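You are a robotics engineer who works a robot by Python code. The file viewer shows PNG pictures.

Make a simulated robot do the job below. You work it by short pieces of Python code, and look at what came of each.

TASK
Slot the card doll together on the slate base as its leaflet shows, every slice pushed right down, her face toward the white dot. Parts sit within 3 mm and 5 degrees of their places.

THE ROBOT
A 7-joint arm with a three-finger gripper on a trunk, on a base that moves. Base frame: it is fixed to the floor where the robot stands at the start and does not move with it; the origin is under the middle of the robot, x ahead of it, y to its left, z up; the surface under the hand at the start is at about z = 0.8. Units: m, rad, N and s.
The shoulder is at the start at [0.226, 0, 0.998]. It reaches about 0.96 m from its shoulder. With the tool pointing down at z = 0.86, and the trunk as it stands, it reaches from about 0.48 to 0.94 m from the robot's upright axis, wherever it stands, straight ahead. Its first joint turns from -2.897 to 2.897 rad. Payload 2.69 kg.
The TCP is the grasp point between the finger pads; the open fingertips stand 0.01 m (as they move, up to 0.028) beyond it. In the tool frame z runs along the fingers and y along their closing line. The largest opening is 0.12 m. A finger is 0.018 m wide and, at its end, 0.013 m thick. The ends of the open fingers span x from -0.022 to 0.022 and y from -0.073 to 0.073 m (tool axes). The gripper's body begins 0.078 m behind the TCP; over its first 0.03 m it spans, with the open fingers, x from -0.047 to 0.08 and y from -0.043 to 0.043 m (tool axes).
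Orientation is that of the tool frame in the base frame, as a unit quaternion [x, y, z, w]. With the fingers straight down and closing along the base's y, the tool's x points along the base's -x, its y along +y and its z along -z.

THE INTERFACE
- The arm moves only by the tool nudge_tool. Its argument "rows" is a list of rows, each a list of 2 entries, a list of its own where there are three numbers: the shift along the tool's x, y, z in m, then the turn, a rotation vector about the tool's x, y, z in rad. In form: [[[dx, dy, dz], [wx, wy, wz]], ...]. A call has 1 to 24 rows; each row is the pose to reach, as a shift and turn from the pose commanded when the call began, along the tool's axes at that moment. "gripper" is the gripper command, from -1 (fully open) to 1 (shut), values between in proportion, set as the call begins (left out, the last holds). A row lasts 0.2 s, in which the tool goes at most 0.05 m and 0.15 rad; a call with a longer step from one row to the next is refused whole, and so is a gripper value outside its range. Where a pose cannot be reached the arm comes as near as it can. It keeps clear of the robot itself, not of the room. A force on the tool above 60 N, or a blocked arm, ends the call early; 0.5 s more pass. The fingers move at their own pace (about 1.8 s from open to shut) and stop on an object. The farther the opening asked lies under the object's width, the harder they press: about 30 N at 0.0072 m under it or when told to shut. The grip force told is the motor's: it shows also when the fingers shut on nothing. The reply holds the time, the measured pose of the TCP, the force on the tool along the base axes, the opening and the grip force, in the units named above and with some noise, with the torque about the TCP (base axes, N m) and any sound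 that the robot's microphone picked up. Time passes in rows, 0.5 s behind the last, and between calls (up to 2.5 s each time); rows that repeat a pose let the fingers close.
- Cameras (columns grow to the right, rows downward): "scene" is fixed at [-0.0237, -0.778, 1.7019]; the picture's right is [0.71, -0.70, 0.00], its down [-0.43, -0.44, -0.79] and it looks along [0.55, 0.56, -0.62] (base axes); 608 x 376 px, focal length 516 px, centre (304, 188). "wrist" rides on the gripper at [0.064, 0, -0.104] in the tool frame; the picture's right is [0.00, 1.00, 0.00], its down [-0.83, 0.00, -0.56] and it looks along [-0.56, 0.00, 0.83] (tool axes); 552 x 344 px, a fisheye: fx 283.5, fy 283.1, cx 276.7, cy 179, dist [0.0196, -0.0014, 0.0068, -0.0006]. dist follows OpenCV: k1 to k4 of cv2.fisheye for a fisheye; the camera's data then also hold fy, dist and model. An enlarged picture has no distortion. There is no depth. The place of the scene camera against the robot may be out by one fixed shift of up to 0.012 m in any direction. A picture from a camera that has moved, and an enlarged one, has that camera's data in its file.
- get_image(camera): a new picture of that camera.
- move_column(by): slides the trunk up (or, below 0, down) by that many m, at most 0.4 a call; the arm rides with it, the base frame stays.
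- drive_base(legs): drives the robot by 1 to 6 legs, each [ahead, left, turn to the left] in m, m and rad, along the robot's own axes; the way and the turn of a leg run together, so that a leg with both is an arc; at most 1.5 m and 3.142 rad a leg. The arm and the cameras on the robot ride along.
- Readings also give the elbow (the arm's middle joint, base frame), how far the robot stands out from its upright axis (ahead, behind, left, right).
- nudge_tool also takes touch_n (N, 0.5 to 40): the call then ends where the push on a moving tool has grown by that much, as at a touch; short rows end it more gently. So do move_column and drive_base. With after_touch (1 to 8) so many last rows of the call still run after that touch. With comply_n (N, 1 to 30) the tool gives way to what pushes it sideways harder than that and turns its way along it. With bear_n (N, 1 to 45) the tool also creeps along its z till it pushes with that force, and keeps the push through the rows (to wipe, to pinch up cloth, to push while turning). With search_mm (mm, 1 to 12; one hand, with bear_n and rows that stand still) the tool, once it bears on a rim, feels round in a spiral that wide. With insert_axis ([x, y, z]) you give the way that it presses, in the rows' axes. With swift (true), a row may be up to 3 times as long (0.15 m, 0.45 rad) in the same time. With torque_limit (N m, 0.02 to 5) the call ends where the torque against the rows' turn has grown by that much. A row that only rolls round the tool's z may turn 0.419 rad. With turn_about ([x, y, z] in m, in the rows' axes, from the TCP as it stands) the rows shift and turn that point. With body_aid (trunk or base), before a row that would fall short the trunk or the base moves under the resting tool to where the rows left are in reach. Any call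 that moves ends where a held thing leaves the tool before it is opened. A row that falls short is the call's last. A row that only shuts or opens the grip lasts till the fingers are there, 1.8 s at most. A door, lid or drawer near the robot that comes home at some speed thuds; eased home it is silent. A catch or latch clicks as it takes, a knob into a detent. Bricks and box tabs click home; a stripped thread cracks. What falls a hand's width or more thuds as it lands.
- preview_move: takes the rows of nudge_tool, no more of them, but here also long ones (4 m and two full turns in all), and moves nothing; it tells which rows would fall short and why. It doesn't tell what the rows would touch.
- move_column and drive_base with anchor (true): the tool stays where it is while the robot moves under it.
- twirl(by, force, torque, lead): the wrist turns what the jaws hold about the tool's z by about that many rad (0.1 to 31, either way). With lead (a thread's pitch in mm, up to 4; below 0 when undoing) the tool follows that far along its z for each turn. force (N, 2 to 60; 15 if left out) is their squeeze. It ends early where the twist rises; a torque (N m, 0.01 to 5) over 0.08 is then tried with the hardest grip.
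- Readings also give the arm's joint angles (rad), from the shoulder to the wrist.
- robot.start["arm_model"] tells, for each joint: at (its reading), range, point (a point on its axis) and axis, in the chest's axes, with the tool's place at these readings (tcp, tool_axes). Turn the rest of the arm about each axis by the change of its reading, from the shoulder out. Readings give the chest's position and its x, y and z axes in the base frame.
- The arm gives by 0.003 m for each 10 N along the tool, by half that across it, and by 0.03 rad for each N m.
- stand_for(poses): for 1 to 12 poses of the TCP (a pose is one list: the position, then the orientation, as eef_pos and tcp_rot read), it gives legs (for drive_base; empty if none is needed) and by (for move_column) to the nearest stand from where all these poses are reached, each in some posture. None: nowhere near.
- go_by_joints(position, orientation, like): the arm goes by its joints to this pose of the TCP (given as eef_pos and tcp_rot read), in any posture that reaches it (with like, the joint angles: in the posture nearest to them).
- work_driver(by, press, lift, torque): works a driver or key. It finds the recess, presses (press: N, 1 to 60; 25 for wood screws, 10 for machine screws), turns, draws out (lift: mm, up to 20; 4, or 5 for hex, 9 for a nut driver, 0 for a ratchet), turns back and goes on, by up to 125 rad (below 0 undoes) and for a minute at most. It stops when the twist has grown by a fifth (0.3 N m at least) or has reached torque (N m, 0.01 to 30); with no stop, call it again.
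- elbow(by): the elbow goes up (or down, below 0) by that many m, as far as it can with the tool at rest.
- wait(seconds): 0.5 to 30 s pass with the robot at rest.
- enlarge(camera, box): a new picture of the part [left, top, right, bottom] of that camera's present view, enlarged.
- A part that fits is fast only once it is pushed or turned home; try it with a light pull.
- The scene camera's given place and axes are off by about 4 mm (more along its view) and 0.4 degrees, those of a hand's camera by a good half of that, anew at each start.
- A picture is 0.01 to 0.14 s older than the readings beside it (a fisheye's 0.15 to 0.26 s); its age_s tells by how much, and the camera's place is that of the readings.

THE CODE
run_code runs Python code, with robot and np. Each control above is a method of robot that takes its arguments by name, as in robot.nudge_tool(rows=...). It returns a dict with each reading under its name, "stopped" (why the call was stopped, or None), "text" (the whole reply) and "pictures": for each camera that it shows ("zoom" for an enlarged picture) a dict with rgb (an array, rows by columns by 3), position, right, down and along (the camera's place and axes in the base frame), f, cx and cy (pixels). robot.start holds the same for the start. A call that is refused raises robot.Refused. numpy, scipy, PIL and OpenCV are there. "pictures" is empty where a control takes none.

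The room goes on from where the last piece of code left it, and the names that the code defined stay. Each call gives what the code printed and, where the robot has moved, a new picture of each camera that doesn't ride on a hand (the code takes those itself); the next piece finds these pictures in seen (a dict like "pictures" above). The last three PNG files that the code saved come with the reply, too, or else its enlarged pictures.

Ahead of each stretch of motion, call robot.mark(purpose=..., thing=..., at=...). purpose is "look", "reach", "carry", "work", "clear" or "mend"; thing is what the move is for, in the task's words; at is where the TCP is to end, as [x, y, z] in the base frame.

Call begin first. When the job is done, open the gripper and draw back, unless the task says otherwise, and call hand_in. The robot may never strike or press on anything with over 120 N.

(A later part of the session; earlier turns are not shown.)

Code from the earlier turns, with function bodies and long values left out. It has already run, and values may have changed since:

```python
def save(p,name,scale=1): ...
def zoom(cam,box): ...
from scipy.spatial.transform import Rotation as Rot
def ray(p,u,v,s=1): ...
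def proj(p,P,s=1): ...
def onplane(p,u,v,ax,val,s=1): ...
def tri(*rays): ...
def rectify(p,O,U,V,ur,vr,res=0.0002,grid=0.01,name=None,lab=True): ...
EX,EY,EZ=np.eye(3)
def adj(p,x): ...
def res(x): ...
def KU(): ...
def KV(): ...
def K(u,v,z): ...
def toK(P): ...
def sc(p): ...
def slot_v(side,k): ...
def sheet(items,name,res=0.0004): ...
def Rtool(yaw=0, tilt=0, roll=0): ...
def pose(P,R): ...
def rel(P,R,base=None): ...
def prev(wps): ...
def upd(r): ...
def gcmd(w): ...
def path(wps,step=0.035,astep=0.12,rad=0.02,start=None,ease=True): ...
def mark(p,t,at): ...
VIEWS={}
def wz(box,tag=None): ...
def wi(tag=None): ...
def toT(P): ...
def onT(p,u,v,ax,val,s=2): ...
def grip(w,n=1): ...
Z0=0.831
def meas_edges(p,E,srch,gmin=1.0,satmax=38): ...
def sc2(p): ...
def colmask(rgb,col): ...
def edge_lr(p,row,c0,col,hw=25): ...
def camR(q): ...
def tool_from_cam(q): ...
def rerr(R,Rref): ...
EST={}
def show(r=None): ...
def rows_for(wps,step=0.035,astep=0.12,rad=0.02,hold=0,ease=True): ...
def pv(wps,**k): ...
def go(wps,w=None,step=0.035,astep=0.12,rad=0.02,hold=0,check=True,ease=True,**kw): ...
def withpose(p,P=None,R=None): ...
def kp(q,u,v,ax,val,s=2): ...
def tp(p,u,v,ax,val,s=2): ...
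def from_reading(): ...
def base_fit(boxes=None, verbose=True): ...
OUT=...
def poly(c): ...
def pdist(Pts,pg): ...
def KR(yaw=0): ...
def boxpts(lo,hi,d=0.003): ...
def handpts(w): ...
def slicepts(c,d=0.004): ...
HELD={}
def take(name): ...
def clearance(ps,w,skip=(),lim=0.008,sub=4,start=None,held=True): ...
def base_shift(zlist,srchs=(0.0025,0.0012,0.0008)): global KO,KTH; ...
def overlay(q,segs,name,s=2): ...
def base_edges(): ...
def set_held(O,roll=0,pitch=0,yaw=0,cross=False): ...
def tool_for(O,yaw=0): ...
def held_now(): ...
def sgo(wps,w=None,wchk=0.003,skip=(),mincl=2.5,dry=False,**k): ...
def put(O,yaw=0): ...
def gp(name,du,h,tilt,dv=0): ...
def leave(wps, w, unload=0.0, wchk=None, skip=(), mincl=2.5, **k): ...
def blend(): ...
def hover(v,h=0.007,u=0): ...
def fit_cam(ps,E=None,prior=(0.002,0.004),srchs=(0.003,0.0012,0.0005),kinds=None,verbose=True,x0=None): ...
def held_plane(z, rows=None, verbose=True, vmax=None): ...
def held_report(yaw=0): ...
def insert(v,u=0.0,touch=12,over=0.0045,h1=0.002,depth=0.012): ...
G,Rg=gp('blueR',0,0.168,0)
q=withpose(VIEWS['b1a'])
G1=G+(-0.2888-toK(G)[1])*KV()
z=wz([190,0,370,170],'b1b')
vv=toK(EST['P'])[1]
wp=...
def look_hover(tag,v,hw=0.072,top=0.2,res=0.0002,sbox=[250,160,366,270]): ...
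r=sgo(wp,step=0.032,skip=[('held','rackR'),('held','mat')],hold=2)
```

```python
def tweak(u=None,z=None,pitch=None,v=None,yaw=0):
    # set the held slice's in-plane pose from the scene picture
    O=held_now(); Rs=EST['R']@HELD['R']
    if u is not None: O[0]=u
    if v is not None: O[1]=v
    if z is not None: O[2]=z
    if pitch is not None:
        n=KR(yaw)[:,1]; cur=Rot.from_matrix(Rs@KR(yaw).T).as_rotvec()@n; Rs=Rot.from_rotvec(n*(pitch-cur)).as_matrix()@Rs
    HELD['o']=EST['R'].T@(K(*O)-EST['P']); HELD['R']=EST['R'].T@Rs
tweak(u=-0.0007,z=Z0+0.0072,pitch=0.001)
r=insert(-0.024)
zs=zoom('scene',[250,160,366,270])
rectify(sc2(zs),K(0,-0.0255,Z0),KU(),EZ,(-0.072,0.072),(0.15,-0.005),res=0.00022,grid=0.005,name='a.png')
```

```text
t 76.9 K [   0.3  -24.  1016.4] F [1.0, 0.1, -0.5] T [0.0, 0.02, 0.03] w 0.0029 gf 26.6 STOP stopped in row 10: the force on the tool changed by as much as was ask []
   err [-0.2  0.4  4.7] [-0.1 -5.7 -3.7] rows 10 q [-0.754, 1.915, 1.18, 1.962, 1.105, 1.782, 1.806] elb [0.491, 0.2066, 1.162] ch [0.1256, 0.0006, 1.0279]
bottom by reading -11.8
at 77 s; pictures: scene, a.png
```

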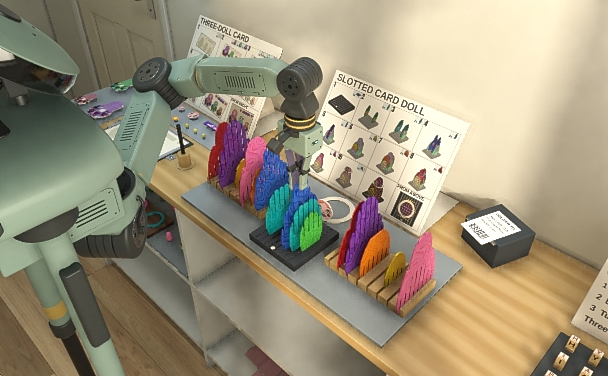

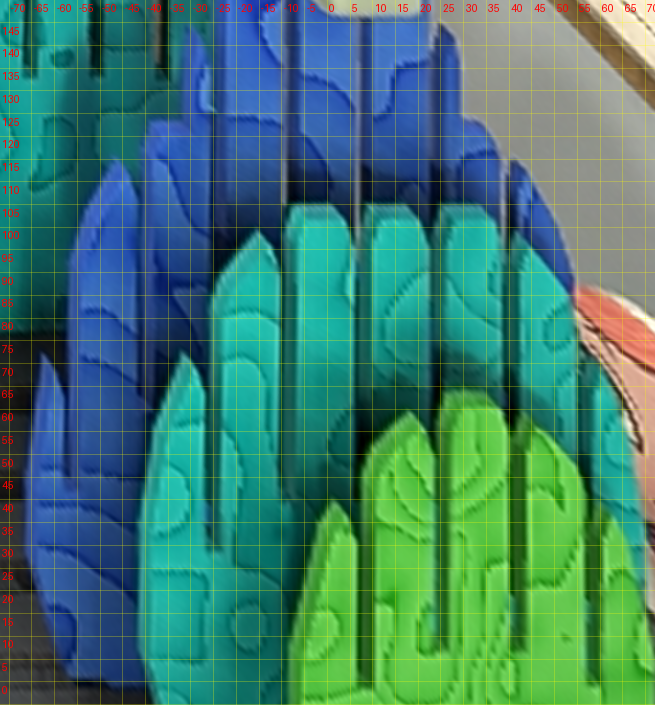

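```python
OUT['blue']=[(48,0),(48,12),(57,12),(64,36),(64,62),(61,81),(54,108),(45,124),(37,135),(30,135),(29,156),(20,183),(6,190)]; OUT['red']=[(w,h-12) for w,h in OUT['blue'][2:]]
put(K(0,-0.024,Z0-0.012))
G,Rg=gp('blueL',0,0.168,0)
mark('clear','blue slice',EST['P']+0.04*EZ)
mark('reach','blue slice',G)
r=leave([(EST['P']+0.048*EZ,EST['R'],0.015),(G+0.05*EZ+0.002*KV(),Rg)],w=0.016,hold=2,step=0.03,skip=[('finger','blueR')])
if r:
    blend()
    z=wz([190,0,370,170],'b2a'); save(z,'a.png',2)
```

```text
clear {} rows 12
t 79.7 K [  50.9  128.7 1056.8] F [-0.6, 0.3, 0.0] T [0.03, 0.02, 0.0] w 0.0161 gf 0.1  ['mean force: [0.33, 0.24, -0.51]']
   err [ 0.8  0.3 -0.2] [-2.  -4.  -5.2] q [-1.051, 1.923, 1.138, 1.792, 1.114, 1.88, 2.238] elb [0.4199, 0.2749, 1.1654]
at 80 s; pictures: scene, a.png
```

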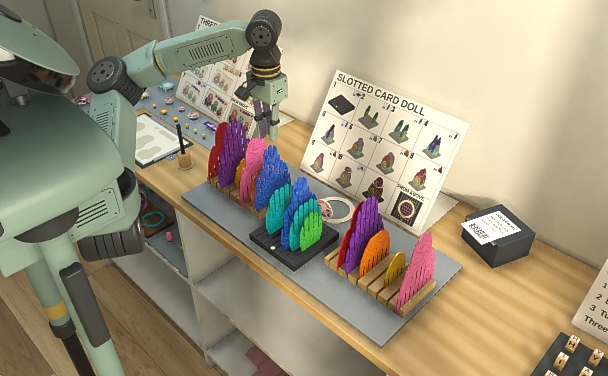

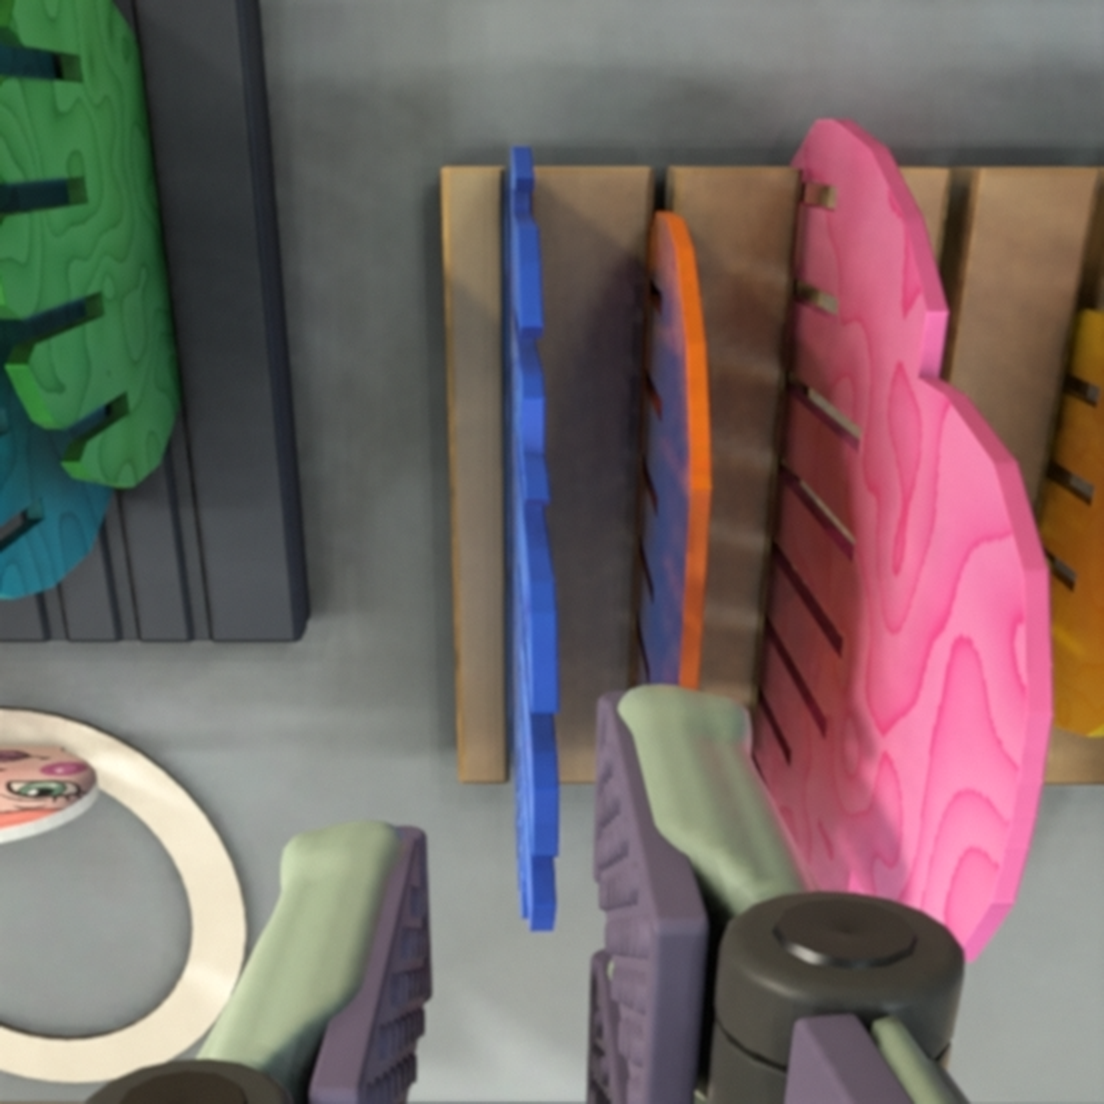

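```python
q=withpose(VIEWS['b2a']); a=kp(q,546,855,2,1.001); g=kp(q,512,780,2,0.833); print(toK(EST['P']),'top',a,kp(q,543,712,2,0.999),'gap',g)
G1=G+((0.55*a[1]+0.45*g[1])/1000-toK(G)[1])*KV()
go([(G1+0.025*EZ,Rg,0.005),(G1,Rg)],w=0.013,step=0.016,hold=1)
grip(0)
take('blueL'); HELD['o'][1]=0; vv=toK(EST['P'])[1]
wp=[tool_for(K(0.05,vv,0.86))+(0.015,),tool_for(K(0.03,vv-0.012,0.968))+(0.02,),tool_for(K(0.0,0.023,0.970))+(0.010,),tool_for(K(0,0.024,0.91))+(0.02,),hover(0.024)]
mark('carry','blue slice',hover(0.024)[0])
r=sgo(wp,step=0.028,skip=[('held','rackL'),('held','mat')],hold=2,mincl=5)
if r: look_hover('b2c',0.024,sbox=[240,150,356,260])
```

```text
[0.0504 0.1286 1.0569] top [  55.2  132.7 1001. ] [ 38.9 132.2 999. ] gap [109.1 126.6 833. ]
t 81.2 K [  51.5  130.1 1005.7] F [-0.5, -0.2, 0.7] T [0.0, 0.01, 0.0] w 0.013 gf 0.0  []
   err [ 1.4  0.2 -1.3] [-0.  -4.  -5.2] rows 6 q [-1.07, 1.852, 1.199, 1.883, 1.182, 1.815, 2.215] elb [0.4192, 0.286, 1.1409] ch [0.1257, 0.0006, 1.0276]
t 82.0 K [  51.5  130.1 1005.6] F [0.0, -0.6, 0.7] T [-0.04, 0.01, 0.01] w 0.0032 gf 27.6  ['mean force: [0.0, 0.08, 0.12]']
clear {('held', 'base'): (7.0, 15.0)} rows 15
t 85.6 K [  -0.1   23.3 1033.2] F [-0.8, 0.3, 0.7] T [-0.04, 0.01, 0.0] w 0.0032 gf 27.3  ['mean force: [0.0, 0.32, -0.71]']
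   err [-0.1 -0.7 -0.8] [-2.  -4.  -6.1] rows 17 q [-0.901, 1.937, 1.136, 1.974, 1.056, 1.789, 1.916] elb [0.4591, 0.2385, 1.1707] ch [0.126, -0.0002, 1.0295]
fit [ 0.1 -0.5 -0.7  1.4 -3.1 -6.7] {'ch': (23, 0.02, 0.07), 'chs': (47, 0.02, 0.05), 'dot': (12, 0.06, 0.06), 'end': (4, -0.18, 0.18), 'fb': (7, 0.03, 0.03), 'side': (23, 0.11, 0.11)}
tool [   0.3869   23.2044 1033.4611] [ 1.4 -3.1 -6.7] [  -0.   24. 1034.]
held n 90 h range 64.0 170.0 x [-0.73  5.63 -0.09] rms 0.029468355091786726 thick 3.183647681897014
held bottom [  0.99  22.74 837.46] rot(u,v,z) [-4.3 -3.1 -6.8]
at 86 s; pictures: scene, a.png, b.png
```

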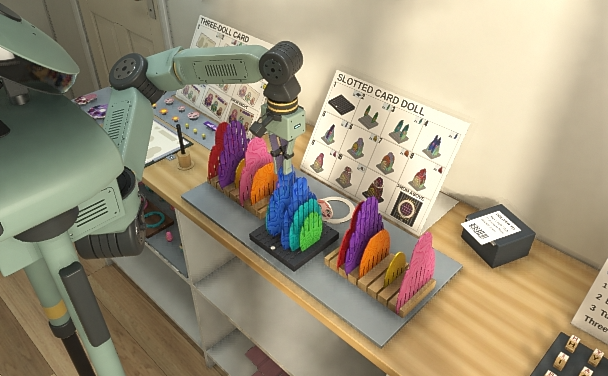

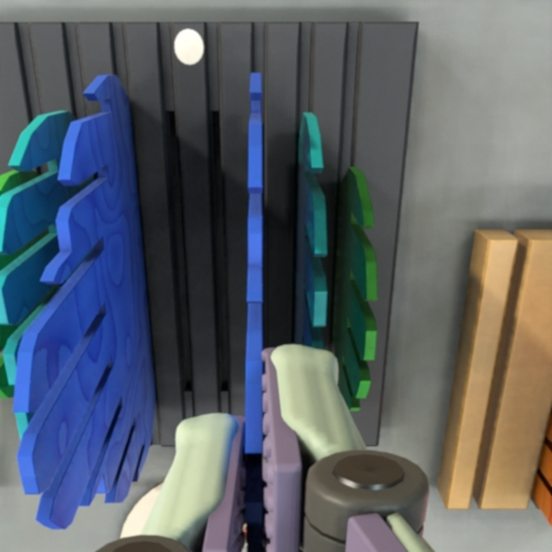

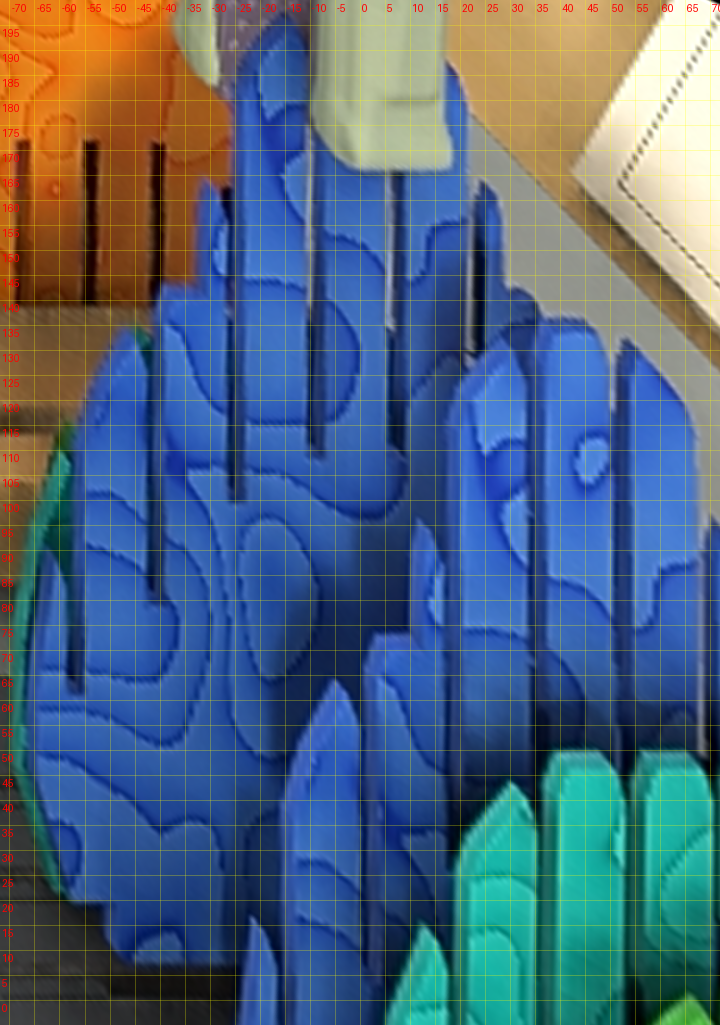

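```python
tweak(u=-0.0003,z=Z0+0.0068,pitch=0.0)
r=insert(0.024)
zs=zoom('scene',[240,150,356,260])
rectify(sc2(zs),K(0,0.0225,Z0),KU(),EZ,(-0.072,0.072),(0.15,-0.005),res=0.00028,grid=0.01,name='a.png')
```

```text
t 87.8 K [   0.6   23.9 1013.2] F [-1.8, 0.4, 9.7] T [0.09, 0.01, -0.01] w 0.0032 gf 26.6  []
   err [-0.1  0.3  3. ] [-3.7 -1.   1.8] rows 10 q [-0.904, 1.925, 1.176, 2.005, 1.082, 1.754, 1.904] elb [0.4578, 0.2399, 1.1682] ch [0.1245, -0.0007, 1.0293]
bottom by reading -13.5
at 88 s; pictures: scene, a.png
```

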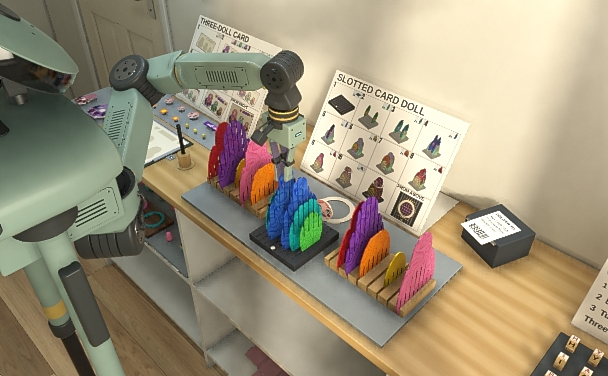

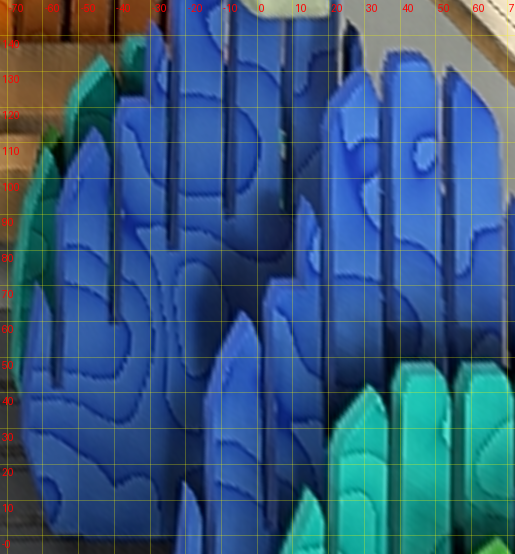

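```python
put(K(0,0.024,Z0-0.012))
G,Rg=gp('purpleL',0,0.1915,0)
mark('clear','blue slice',EST['P']+0.04*EZ)
mark('reach','purple slice',G)
r=leave([(EST['P']+0.052*EZ,EST['R'],0.015),(G+0.035*EZ+0.003*KV(),Rg)],w=0.016,unload=0.003,hold=2,step=0.033,skip=[('finger','blueL')])
if r:
    blend()
    z=wz([190,0,370,170],'p1a'); save(z,'a.png',2)
    zs=zoom('scene',[195,95,296,160]); save(zs,'b.png',2)
```

```text
clear {} rows 14
t 90.7 K [  48.8  271.9 1065.3] F [-0.4, -0.5, -0.3] T [-0.03, -0.03, 0.04] w 0.0159 gf 0.0  ['mean force: [0.05, 0.53, 0.21]']
   err [-1.3  2.4 -0.2] [-4.   0.   4.8] q [-1.295, 1.916, 1.157, 1.677, 1.157, 1.915, 2.595] elb [0.3502, 0.3176, 1.1636]
at 91 s; pictures: scene, a.png, b.png
```

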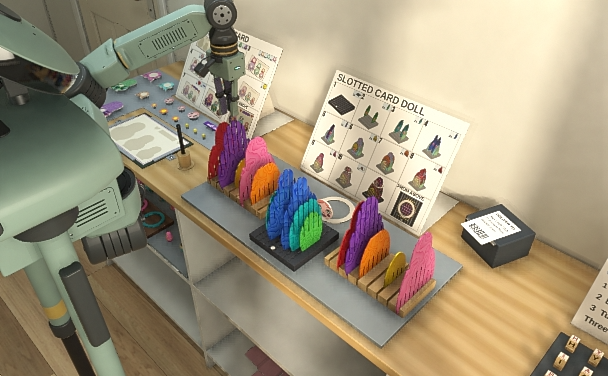

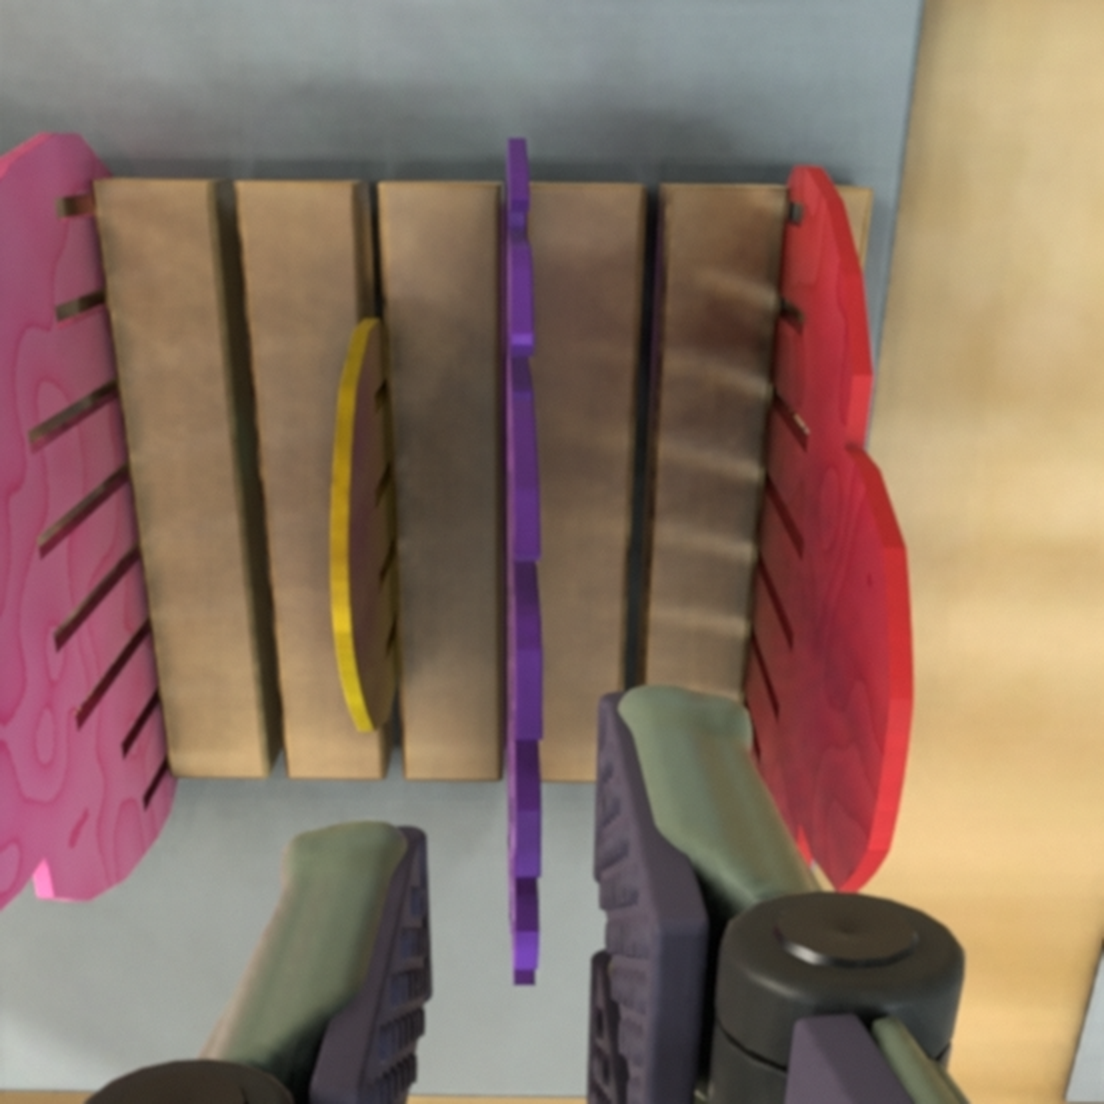

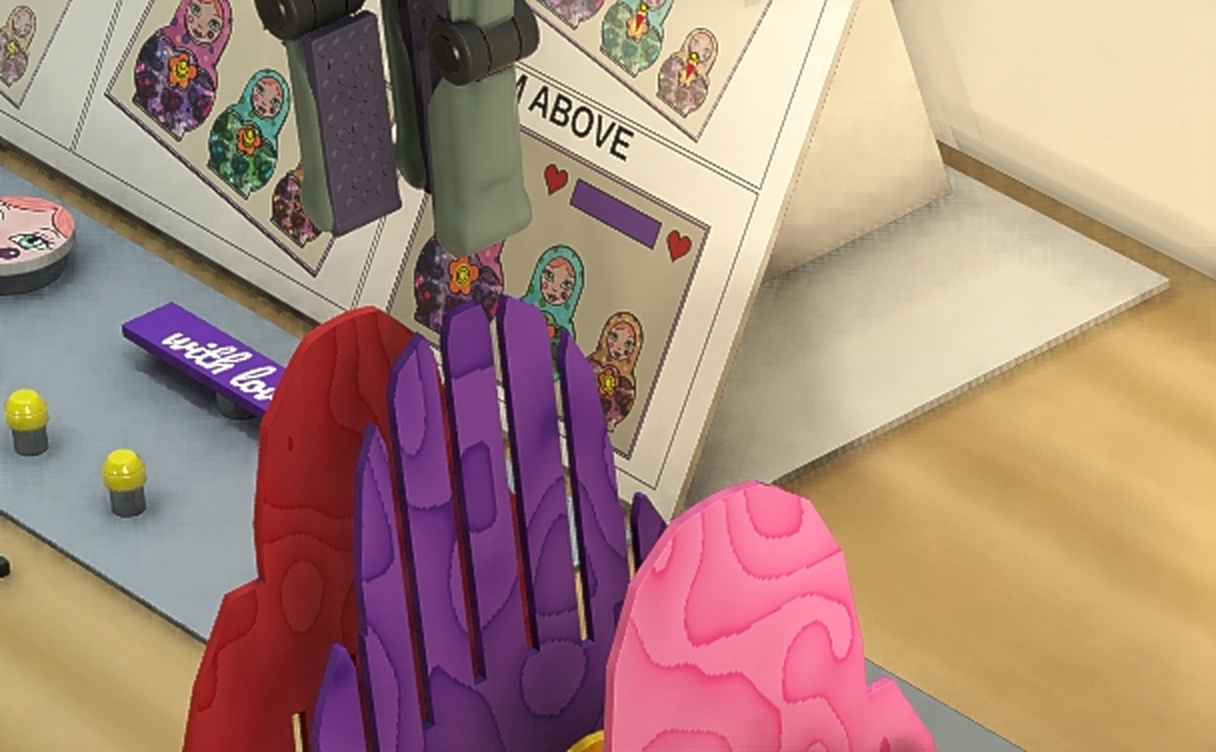

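```python
q=withpose(VIEWS['p1a']); a=kp(q,528,876,2,1.012); g=kp(q,508,780,2,0.833); print(toK(EST['P']),'top',a,kp(q,530,738,2,1.010),'gap',g)
s_=sc2(zs); vT=toK(EST['P'])[1]
print('pad near corner',kp(s_,337,236,1,vT+0.008),'pad far corner',kp(s_,400,208,1,vT+0.008))
print('purple top',kp(s_,452,320,1,a[1]/1000-0.0015),kp(s_,490,305,1,a[1]/1000-0.0015),kp(s_,420,337,1,a[1]/1000-0.0015),kp(s_,508,298,1,a[1]/1000-0.0015))
```

```text
[0.0496 0.2704 1.0654] top [  55.9  272.4 1012. ] [  40.1  272.5 1010. ] gap [110.9 267.4 833. ]
pad near corner [  23.7  278.4 1038.5] pad far corner [  41.2  278.4 1038.3]
purple top [  46.5  270.9 1010.7] [  57.3  270.9 1010. ] [  37.4  270.9 1010.3] [  62.4  270.9 1009.6]
at 91 s; pictures: none, as the robot has not moved
```

```python
def ztip(w): return 0.028-0.056+np.sqrt(0.056**2-(w/2+0.0125-0.031)**2)
_hp=handpts
def handpts(w):
    o=_hp(w); o['finger']=o['finger']+[0,0,ztip(w)-0.028]; return o
OUT['purple'][-1]=(6,200); OUT['pink']=[(w,h-12) for w,h in OUT['purple'][2:]]
G1=K(0.0505,(0.6*a[1]+0.4*g[1])/1000,1.0282)
go([(G1+0.02*EZ,Rg,0.005),(G1,Rg)],w=0.012,step=0.013,hold=1)
grip(0)
zs=zoom('scene',[195,95,296,160]); save(zs,'c.png',2)
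take('purpleL'); HELD['o'][1]=0; vv=toK(EST['P'])[1]
wp=[tool_for(K(0.048,vv,0.848))+(0.015,),tool_for(K(-0.122,vv,0.92))+(0.05,),tool_for(K(-0.122,0.008,0.92))+(0.02,),tool_for(K(-0.02,0.008,0.865))+(0.02,),hover(0.008)]
sgo(wp,step=0.034,skip=[('held','rackL'),('held','mat')],dry=True)
```

```text
t 91.9 K [  50.1  270.1 1026.7] F [0.4, 0.7, -0.5] T [-0.01, 0.01, 0.0] w 0.0121 gf 0.0  []
   err [-0.4 -0.3 -1.5] [-2.   0.   4.8] rows 5 q [-1.309, 1.862, 1.197, 1.747, 1.201, 1.866, 2.573] elb [0.3435, 0.3193, 1.1428] ch [0.126, -0.0001, 1.0288]
t 92.7 K [  50.   270.  1026.6] F [0.1, -0.1, -0.6] T [-0.01, -0.02, 0.02] w 0.0032 gf 26.8  ['mean force: [0.04, -0.09, 0.25]']
clear {('held', 'blueL'): (6.2, 14.1), ('held', 'base'): (7.0, 19.0)} rows 19
NOT MOVED {} would fall short: row 7, 8, 9, 10, 11, 12, 13 (row 7: the arm would meet the robot's body; short by 0.034 m and 0.0 rad; another posture of the arm reaches the last pose; with body_aid the robot looks for a place from which the rows are in reach)
at 93 s; pictures: scene, c.png
```

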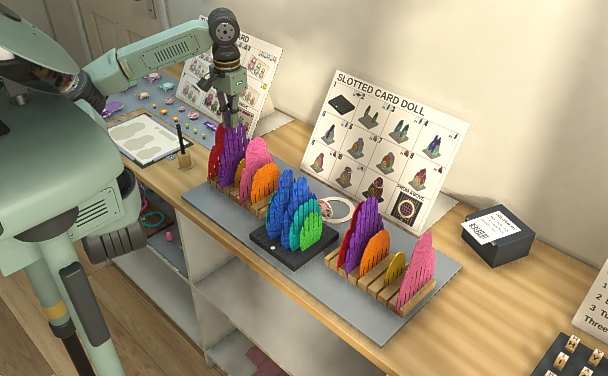

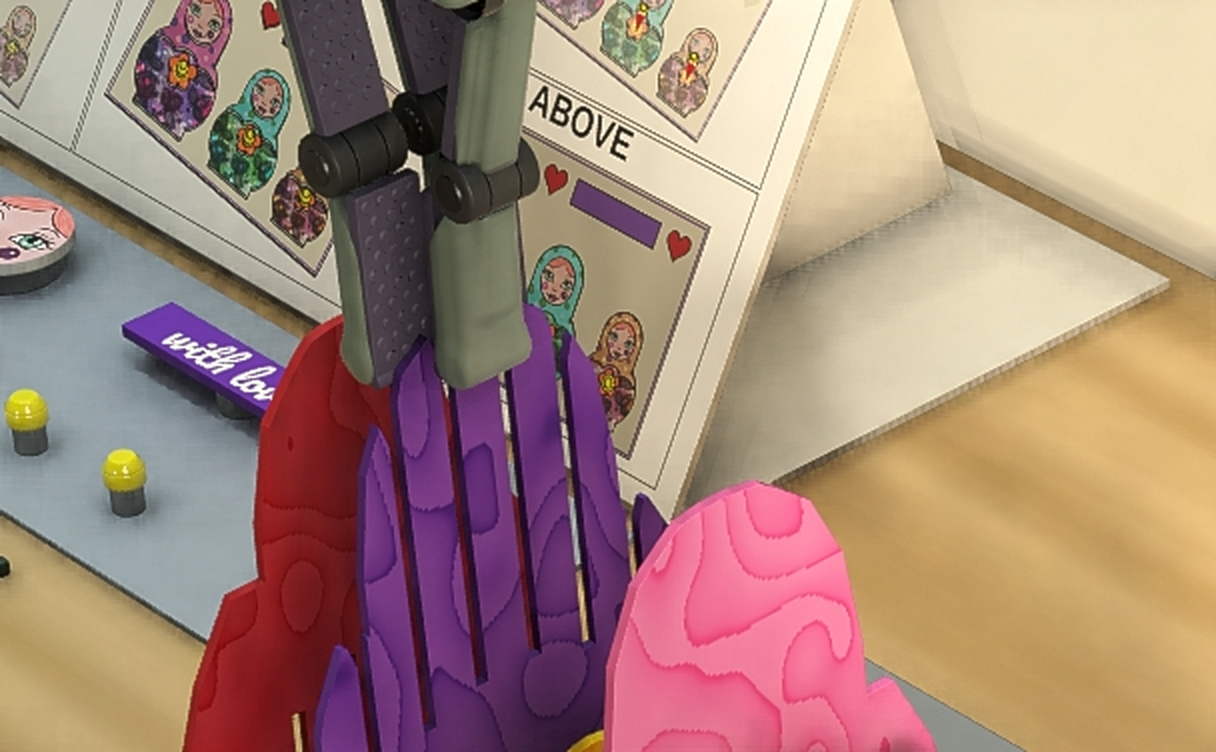

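```python
def tool_for(O,yaw=0,pitch=0):
    R=KR(yaw)@Rot.from_rotvec([0,pitch,0]).as_matrix()@HELD['R'].T; return O-R@HELD['o'],R
for pit,ub,zb in ((0.3,-0.135,0.93),(0.4,-0.145,0.935),(0.25,-0.14,0.90)):
    wp=[tool_for(K(0.048,vv,0.848))+(0.015,),tool_for(K(ub+0.04,vv,zb),0,pit*0.7)+(0.04,),tool_for(K(ub,0.12,zb),0,pit)+(0.04,),tool_for(K(ub,0.008,zb),0,pit)+(0.015,),tool_for(K(-0.02,0.008,0.865))+(0.02,),hover(0.008)]
    print(pit,toK(wp[2][0])); sgo(wp,step=0.03,astep=0.08,skip=[('held','rackL'),('held','mat')],dry=True)
```

```text
0.3 [-0.0705  0.12    1.1374]
clear {('held', 'blueL'): (6.0, 14.4), ('held', 'base'): (7.0, 20.0)} rows 20
NOT MOVED {} would fall short: row 4, 5, 6, 7, 8, 9, 10, 11, 12, 13, 14 (row 4: the arm would meet the robot's body; short by 0.007 m and 0.017 rad; another posture of the arm reaches the last pose; with body_aid the robot looks for a place from which the rows are in reach)
0.4 [-0.0601  0.12    1.1349]
clear {('held', 'base'): (7.0, 21.0)} rows 21
NOT MOVED {} would fall short: row 4, 5, 6, 7, 8, 9, 10, 11, 12, 13, 14, 15 (row 4: the arm would meet the robot's body; short by 0.012 m and 0.035 rad; another posture of the arm reaches the last pose; with body_aid the robot looks for a place from which the rows are in reach)
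0.25 [-0.0859  0.12    1.1104]
clear {('held', 'blueL'): (6.1, 13.8), ('held', 'base'): (7.0, 19.0)} rows 19
NOT MOVED {} would fall short: row 5, 6, 7, 8, 9, 10, 11, 12 (row 5: the arm would meet the robot's body; short by 0.023 m and 0.035 rad; another posture of the arm reaches the last pose; with body_aid the robot looks for a place from which the rows are in reach)
at 93 s; pictures: scene
```

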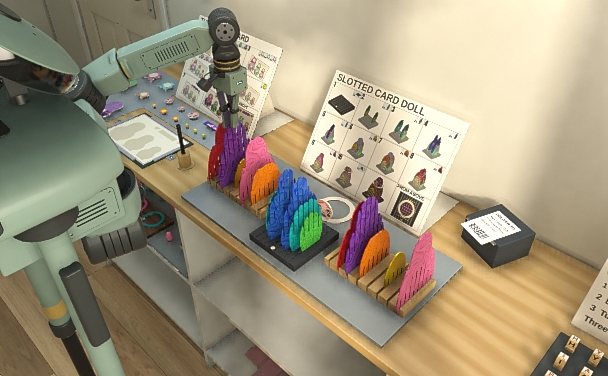

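```python
def pvs(wp,**k):
    ps,rows=rows_for(wp,**k); t=robot.preview_move(rows=rows[:24])['text'].split('\n')[0]
    return ('ok' if t.startswith('every') else t[18:130]),len(ps)
for pit in (-0.3,-0.15,0,0.3):
  for ub,zb in ((-0.15,0.845),(-0.14,0.88)):
    u1=-0.10
    wp=[tool_for(K(0.048,vv,0.845))+(0.012,),tool_for(K(u1,vv-0.01,zb),0,pit*0.7)+(0.04,),tool_for(K(ub,0.09,zb),0,pit)+(0.04,),tool_for(K(ub,0.008,zb),0,pit)+(0.015,),tool_for(K(-0.02,0.008,0.85))+(0.02,),hover(0.008)]
    print(pit,ub,zb,pvs(wp,step=0.034,astep=0.1))
```

```text
-0.3 -0.15 0.845 ('row 12, 13 (row 12: joint 4 at its end (1 is at the shoulder); short by 0.007 m and 0.0 rad; another posture of ', 22)
-0.3 -0.14 0.88 ("row 12 (row 12: the arm would meet the robot's body; short by 0.011 m and 0.0 rad; another posture of the arm re", 22)
-0.15 -0.15 0.845 ('ok', 20)
-0.15 -0.14 0.88 ('ok', 20)
0 -0.15 0.845 ('ok', 18)
0 -0.14 0.88 ('ok', 18)
0.3 -0.15 0.845 ('ok', 16)
0.3 -0.14 0.88 ("row 4, 5, 6, 7 (row 4: the arm would meet the robot's body; short by 0.007 m and 0.017 rad; another posture of t", 16)
at 93 s; pictures: scene
```

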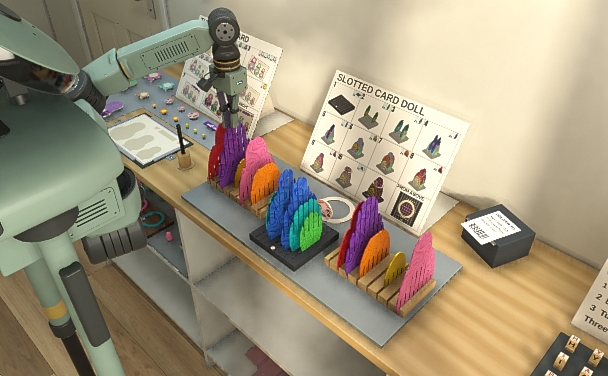

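```python
ub,zb=-0.146,0.87
wp=[tool_for(K(0.048,vv,0.845))+(0.012,),tool_for(K(-0.105,vv-0.005,zb))+(0.04,),tool_for(K(ub,0.09,zb))+(0.04,),tool_for(K(ub,0.006,zb))+(0.012,),tool_for(K(-0.09,0.006,0.862))+(0.02,),tool_for(K(-0.015,0.008,0.846))+(0.01,),hover(0.008)]
mark('carry','purple slice',hover(0.008)[0])
r=sgo(wp,step=0.029,skip=[('held','rackL'),('held','mat')],hold=2,mincl=6)
if r: look_hover('p1c',0.008,top=0.21,sbox=[240,150,356,260])
```

```text
clear {('held', 'base'): (7.0, 22.0)} rows 22
t 97.6 K [   0.6    7.8 1052.5] F [-0.8, 0.1, -0.2] T [0.02, 0.0, -0.04] w 0.0032 gf 27.2  ['mean force: [0.41, -0.02, -0.54]']
   err [ 0.3 -0.2 -2.7] [4.  2.  3.9] rows 24 q [-0.838, 1.963, 1.117, 1.915, 1.031, 1.829, 1.883] elb [0.4685, 0.2246, 1.18] ch [0.1255, 0.0003, 1.029]
fit [-1.  -0.  -1.  -1.   4.7  2.1] {'ch': (19, 0.03, 0.09), 'chs': (30, 0.0, 0.03), 'dot': (13, 0.05, 0.05), 'end': (2, -0.24, 0.24), 'fb': (12, -0.01, 0.02), 'side': (18, 0.12, 0.12)}
tool [  -1.1411    8.0167 1053.9492] [-0.9  4.7  2.1] [   0.3387    8.0003 1055.2   ]
held n 89 h range 77.0 190.0 x [-0.71  5.2  -0.17] rms 0.024445392886175542 thick 3.124490213922496
held bottom [ -2.49   7.1  836.75] rot(u,v,z) [-6.1  4.7  1.9]
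at 98 s; pictures: scene, a.png, b.png
```

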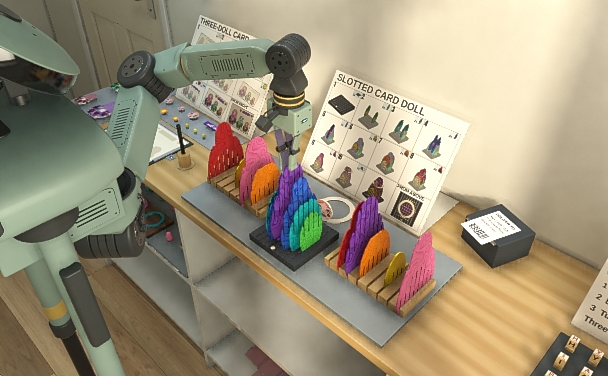

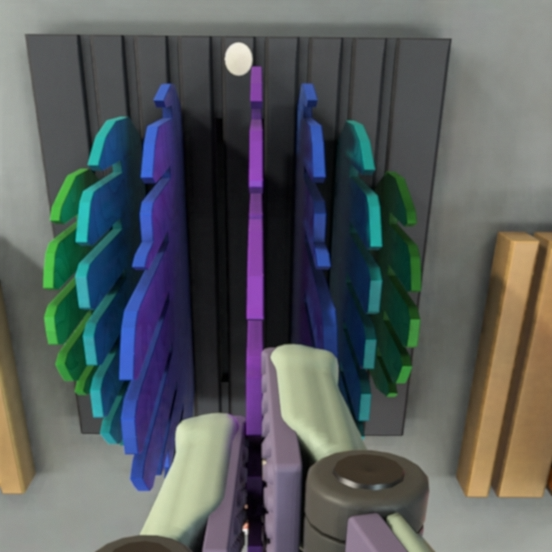

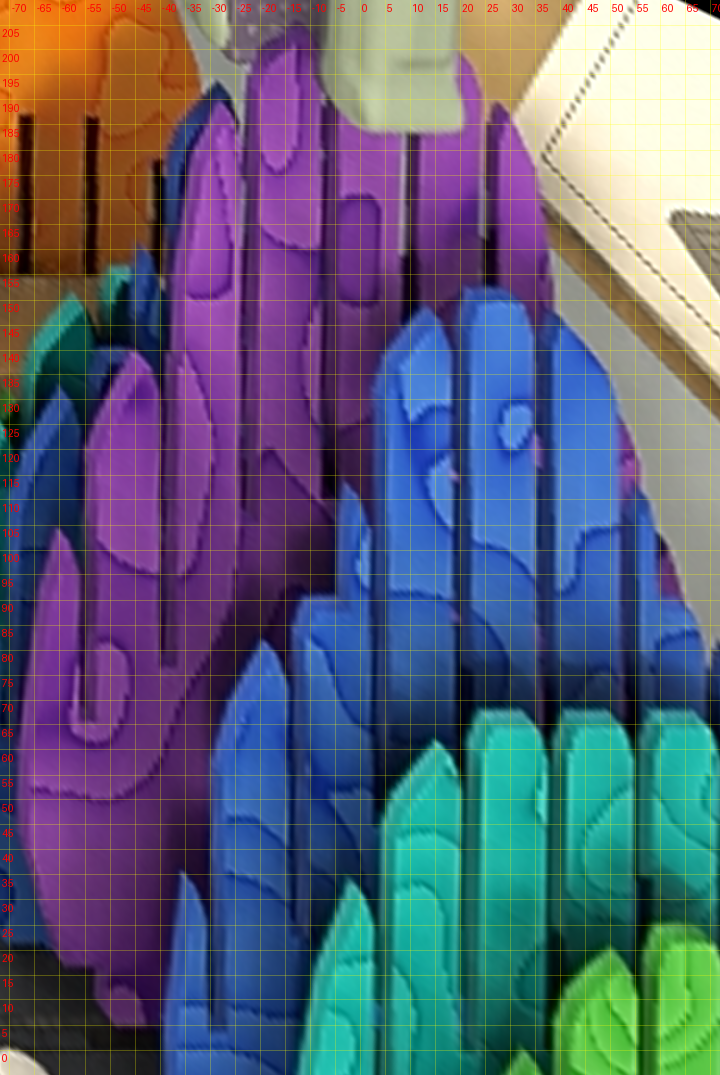

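```python
z=wz([245,0,337,92]); q=withpose(z); save(z,'a.png',2)
print(toK(q['position']))
M=colmask(z['rgb'],'purple'); rows=np.flatnonzero((M>90).sum(1)>8); print(rows[0]); c=np.flatnonzero(M[rows[0]+3]>90).mean()
for zz in (0.872,0.885,0.896): print(kp(q,c,rows[0],2,zz,1))
rectify(sc2(VIEWS['p1c_s']),K(0,0.0056,Z0),KU(),EZ,(-0.075,-0.025),(0.075,-0.005),res=0.0001,grid=0.005,name='b.png')
```

```text
[-0.0647  0.0096  1.1582]
74
[-68.3   7.  872. ]
[-68.2   7.1 885. ]
[-68.    7.2 896. ]
at 98 s; pictures: a.png, b.png
```

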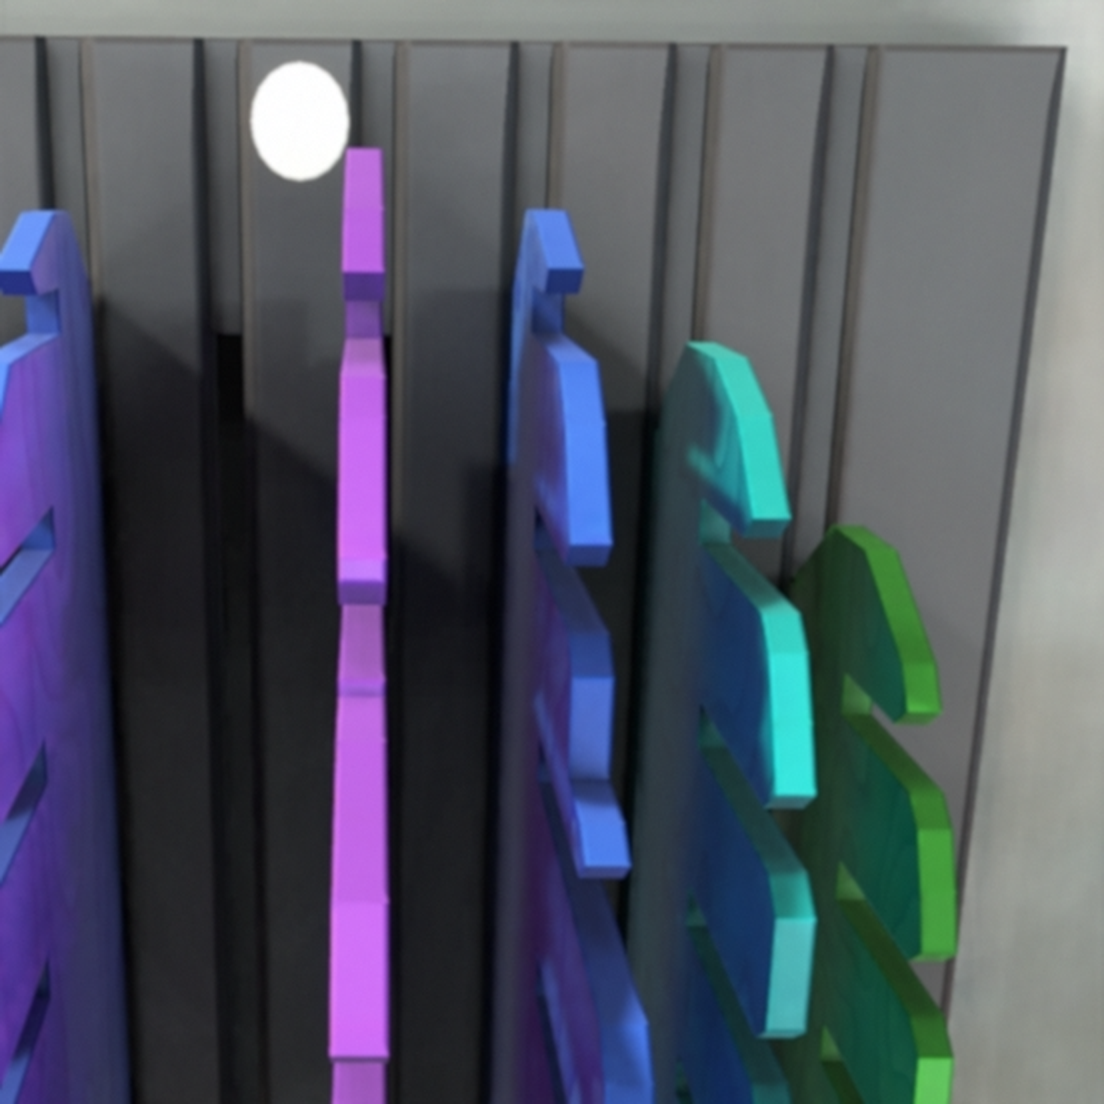

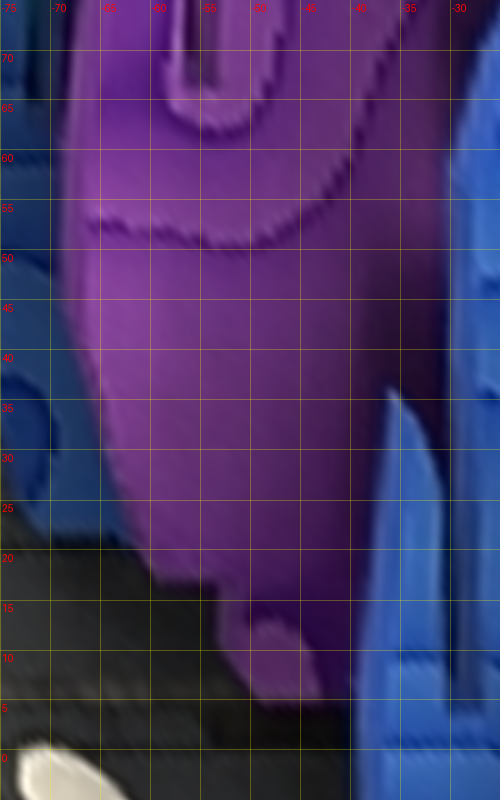

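```python
r=robot.wait(seconds=0.5); upd(r); show(r)
P,R=base_fit(); print('tool',toK(P)*1000,rerr(R,EST['R']),toK(EST['P'])*1000); EST['P'],EST['R']=P,R
z=wz([190,0,370,170]); held_plane(z); held_report()
z=wz([245,0,337,92]); q=withpose(z)
M=colmask(z['rgb'],'purple'); rows=np.flatnonzero((M>90).sum(1)>8); c=np.flatnonzero(M[rows[0]+3]>90).mean(); print(kp(q,c,rows[0],2,0.89,1))
M=colmask(z['rgb'],'blue')[:,230:]; rows=np.flatnonzero((M>90).sum(1)>8); print('blue',kp(q,272,rows[0],2,0.875,1))
zs=zoom('scene',[240,150,356,260])
rectify(sc2(zs),K(0,held_now()[1]-0.0015,Z0),KU(),EZ,(-0.075,-0.025),(0.075,-0.005),res=0.0001,grid=0.005,name='b.png')
```

```text
t 98.1 K [   0.4    8.  1052.7] F [0.6, -0.2, 0.3] T [0.0, 0.01, 0.01] w 0.0032 gf 27.2  ['mean force: [-0.02, -0.13, -0.46]']
fit [ 0.9 -0.2 -0.8 -0.4 -2.7 -0.6] {'ch': (18, 0.04, 0.1), 'chs': (32, -0.01, 0.05), 'dot': (14, 0.05, 0.05), 'end': (2, -0.19, 0.19), 'fb': (12, -0.0, 0.01), 'side': (19, 0.19, 0.19)}
tool [   0.0407    7.6931 1053.2897] [-0.4 -2.7 -0.6] [  -1.1411    8.0167 1053.9492]
held n 89 h range 77.0 190.0 x [ 0.09 -0.37  0.02] rms 0.02971169407868577 thick 3.1298565616642597
held bottom [ -0.73   6.77 836.09] rot(u,v,z) [-6.2  2.   1.3]
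[-66.6   6.9 890. ]
blue [-63.8  22.8 875. ]
at 98 s; pictures: scene, b.png
```

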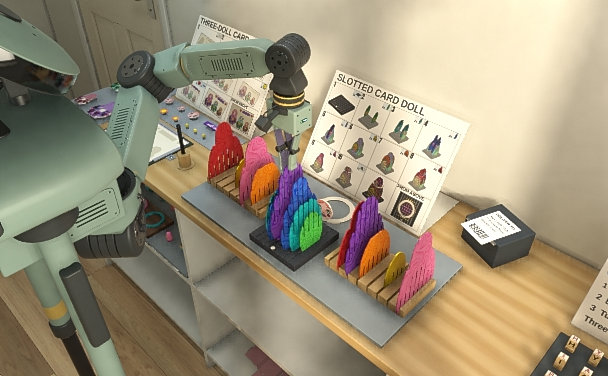

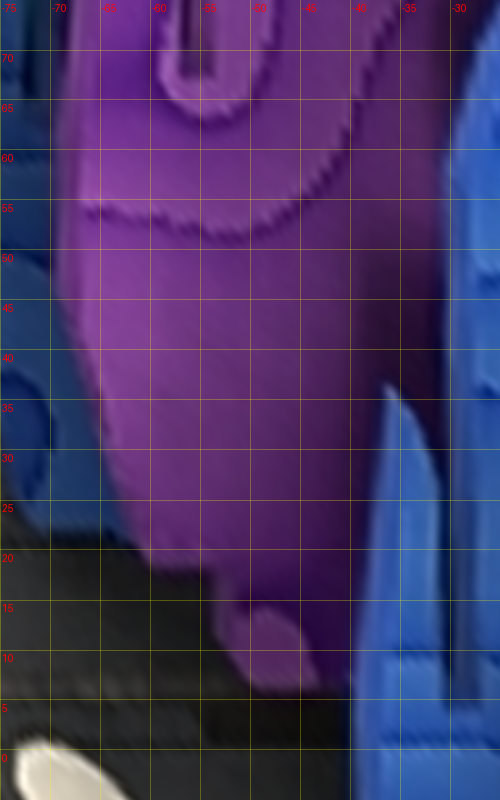

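```python
tweak(u=0.0011,z=Z0+0.0056,pitch=0.002)
r=insert(0.008,touch=10,over=0.004)
zs=zoom('scene',[240,150,356,260])
rectify(sc2(zs),K(0,0.0065,Z0),KU(),EZ,(-0.072,0.072),(0.21,-0.005),res=0.00025,grid=0.01,name='a.png')
```

```text
t 100.3 K [  -2.     7.9 1035.9] F [0.6, 0.1, 7.2] T [-0.02, 0.16, -0.03] w 0.0032 gf 27.8  []
   err [-0.5  0.3  4.2] [5.2 2.  1.8] rows 10 q [-0.845, 1.941, 1.14, 1.955, 1.058, 1.806, 1.871] elb [0.4683, 0.2258, 1.1726] ch [0.1253, 0.0005, 1.0291]
bottom by reading -11.8
at 100 s; pictures: scene, a.png
```

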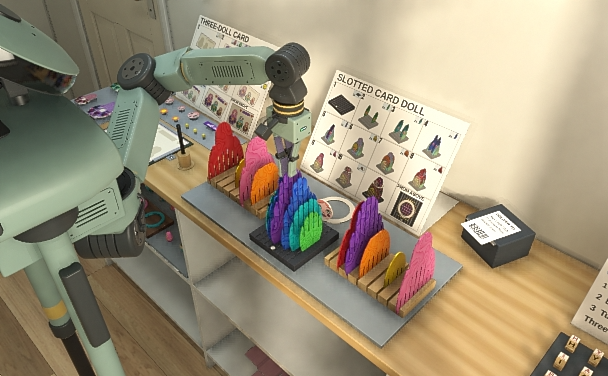

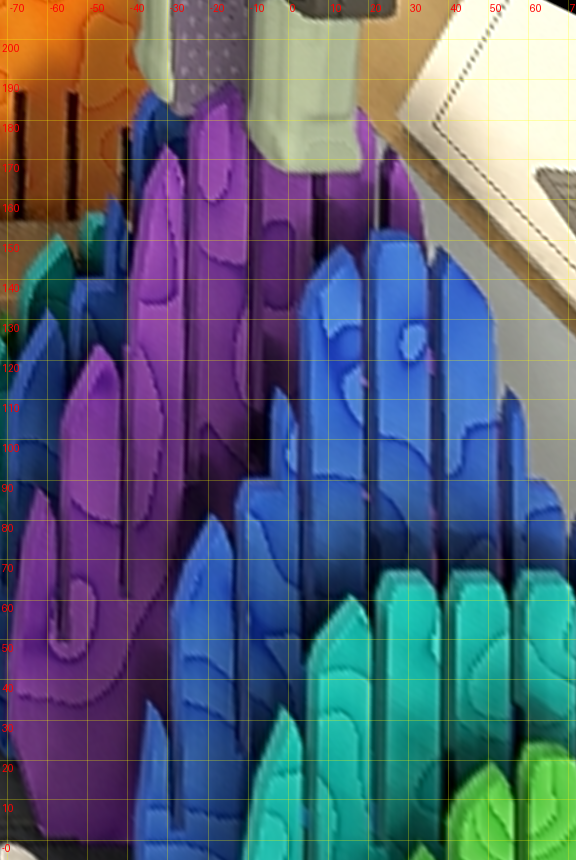

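```python
OUT['purple']=[(52,0),(52,12),(60,12),(67.8,40),(67.8,60),(65,85),(60.5,99),(54,118),(47,134),(38,135),(36,163),(29,184),(20,195),(6,200)]; OUT['pink']=[(w,h-12) for w,h in OUT['purple'][2:]]
put(K(0,0.008,Z0-0.012))
G,Rg=gp('purpleR',0,0.1915,0)
mark('clear','purple slice',EST['P']+0.03*EZ)
mark('reach','purple slice',G)
r=leave([(EST['P']+0.036*EZ,EST['R'],0.012),(G+0.03*EZ+0.002*KV(),Rg)],w=0.011,unload=0.0035,hold=4,step=0.03,skip=[('finger','purpleL'),('finger','blueL')])
if r:
    blend()
    z=wz([190,0,370,170],'p2a'); save(z,'a.png',2)
    zs=zoom('scene',[320,165,421,230]); save(zs,'b.png',2)
```

```text
clear {} rows 15
t 103.4 K [  51.4 -178.3 1058.7] F [0.3, -0.6, 0.9] T [-0.03, 0.0, 0.0] w 0.0107 gf 0.0  ['mean force: [0.07, -0.16, 0.15]']
   err [ 1.6 -0.8 -1.8] [10.  -0.1  2.8] q [-0.264, 2.053, 1.377, 1.47, 1.101, 1.798, 1.815] elb [0.54, 0.0493, 1.2016]
at 103 s; pictures: scene, a.png, b.png
```

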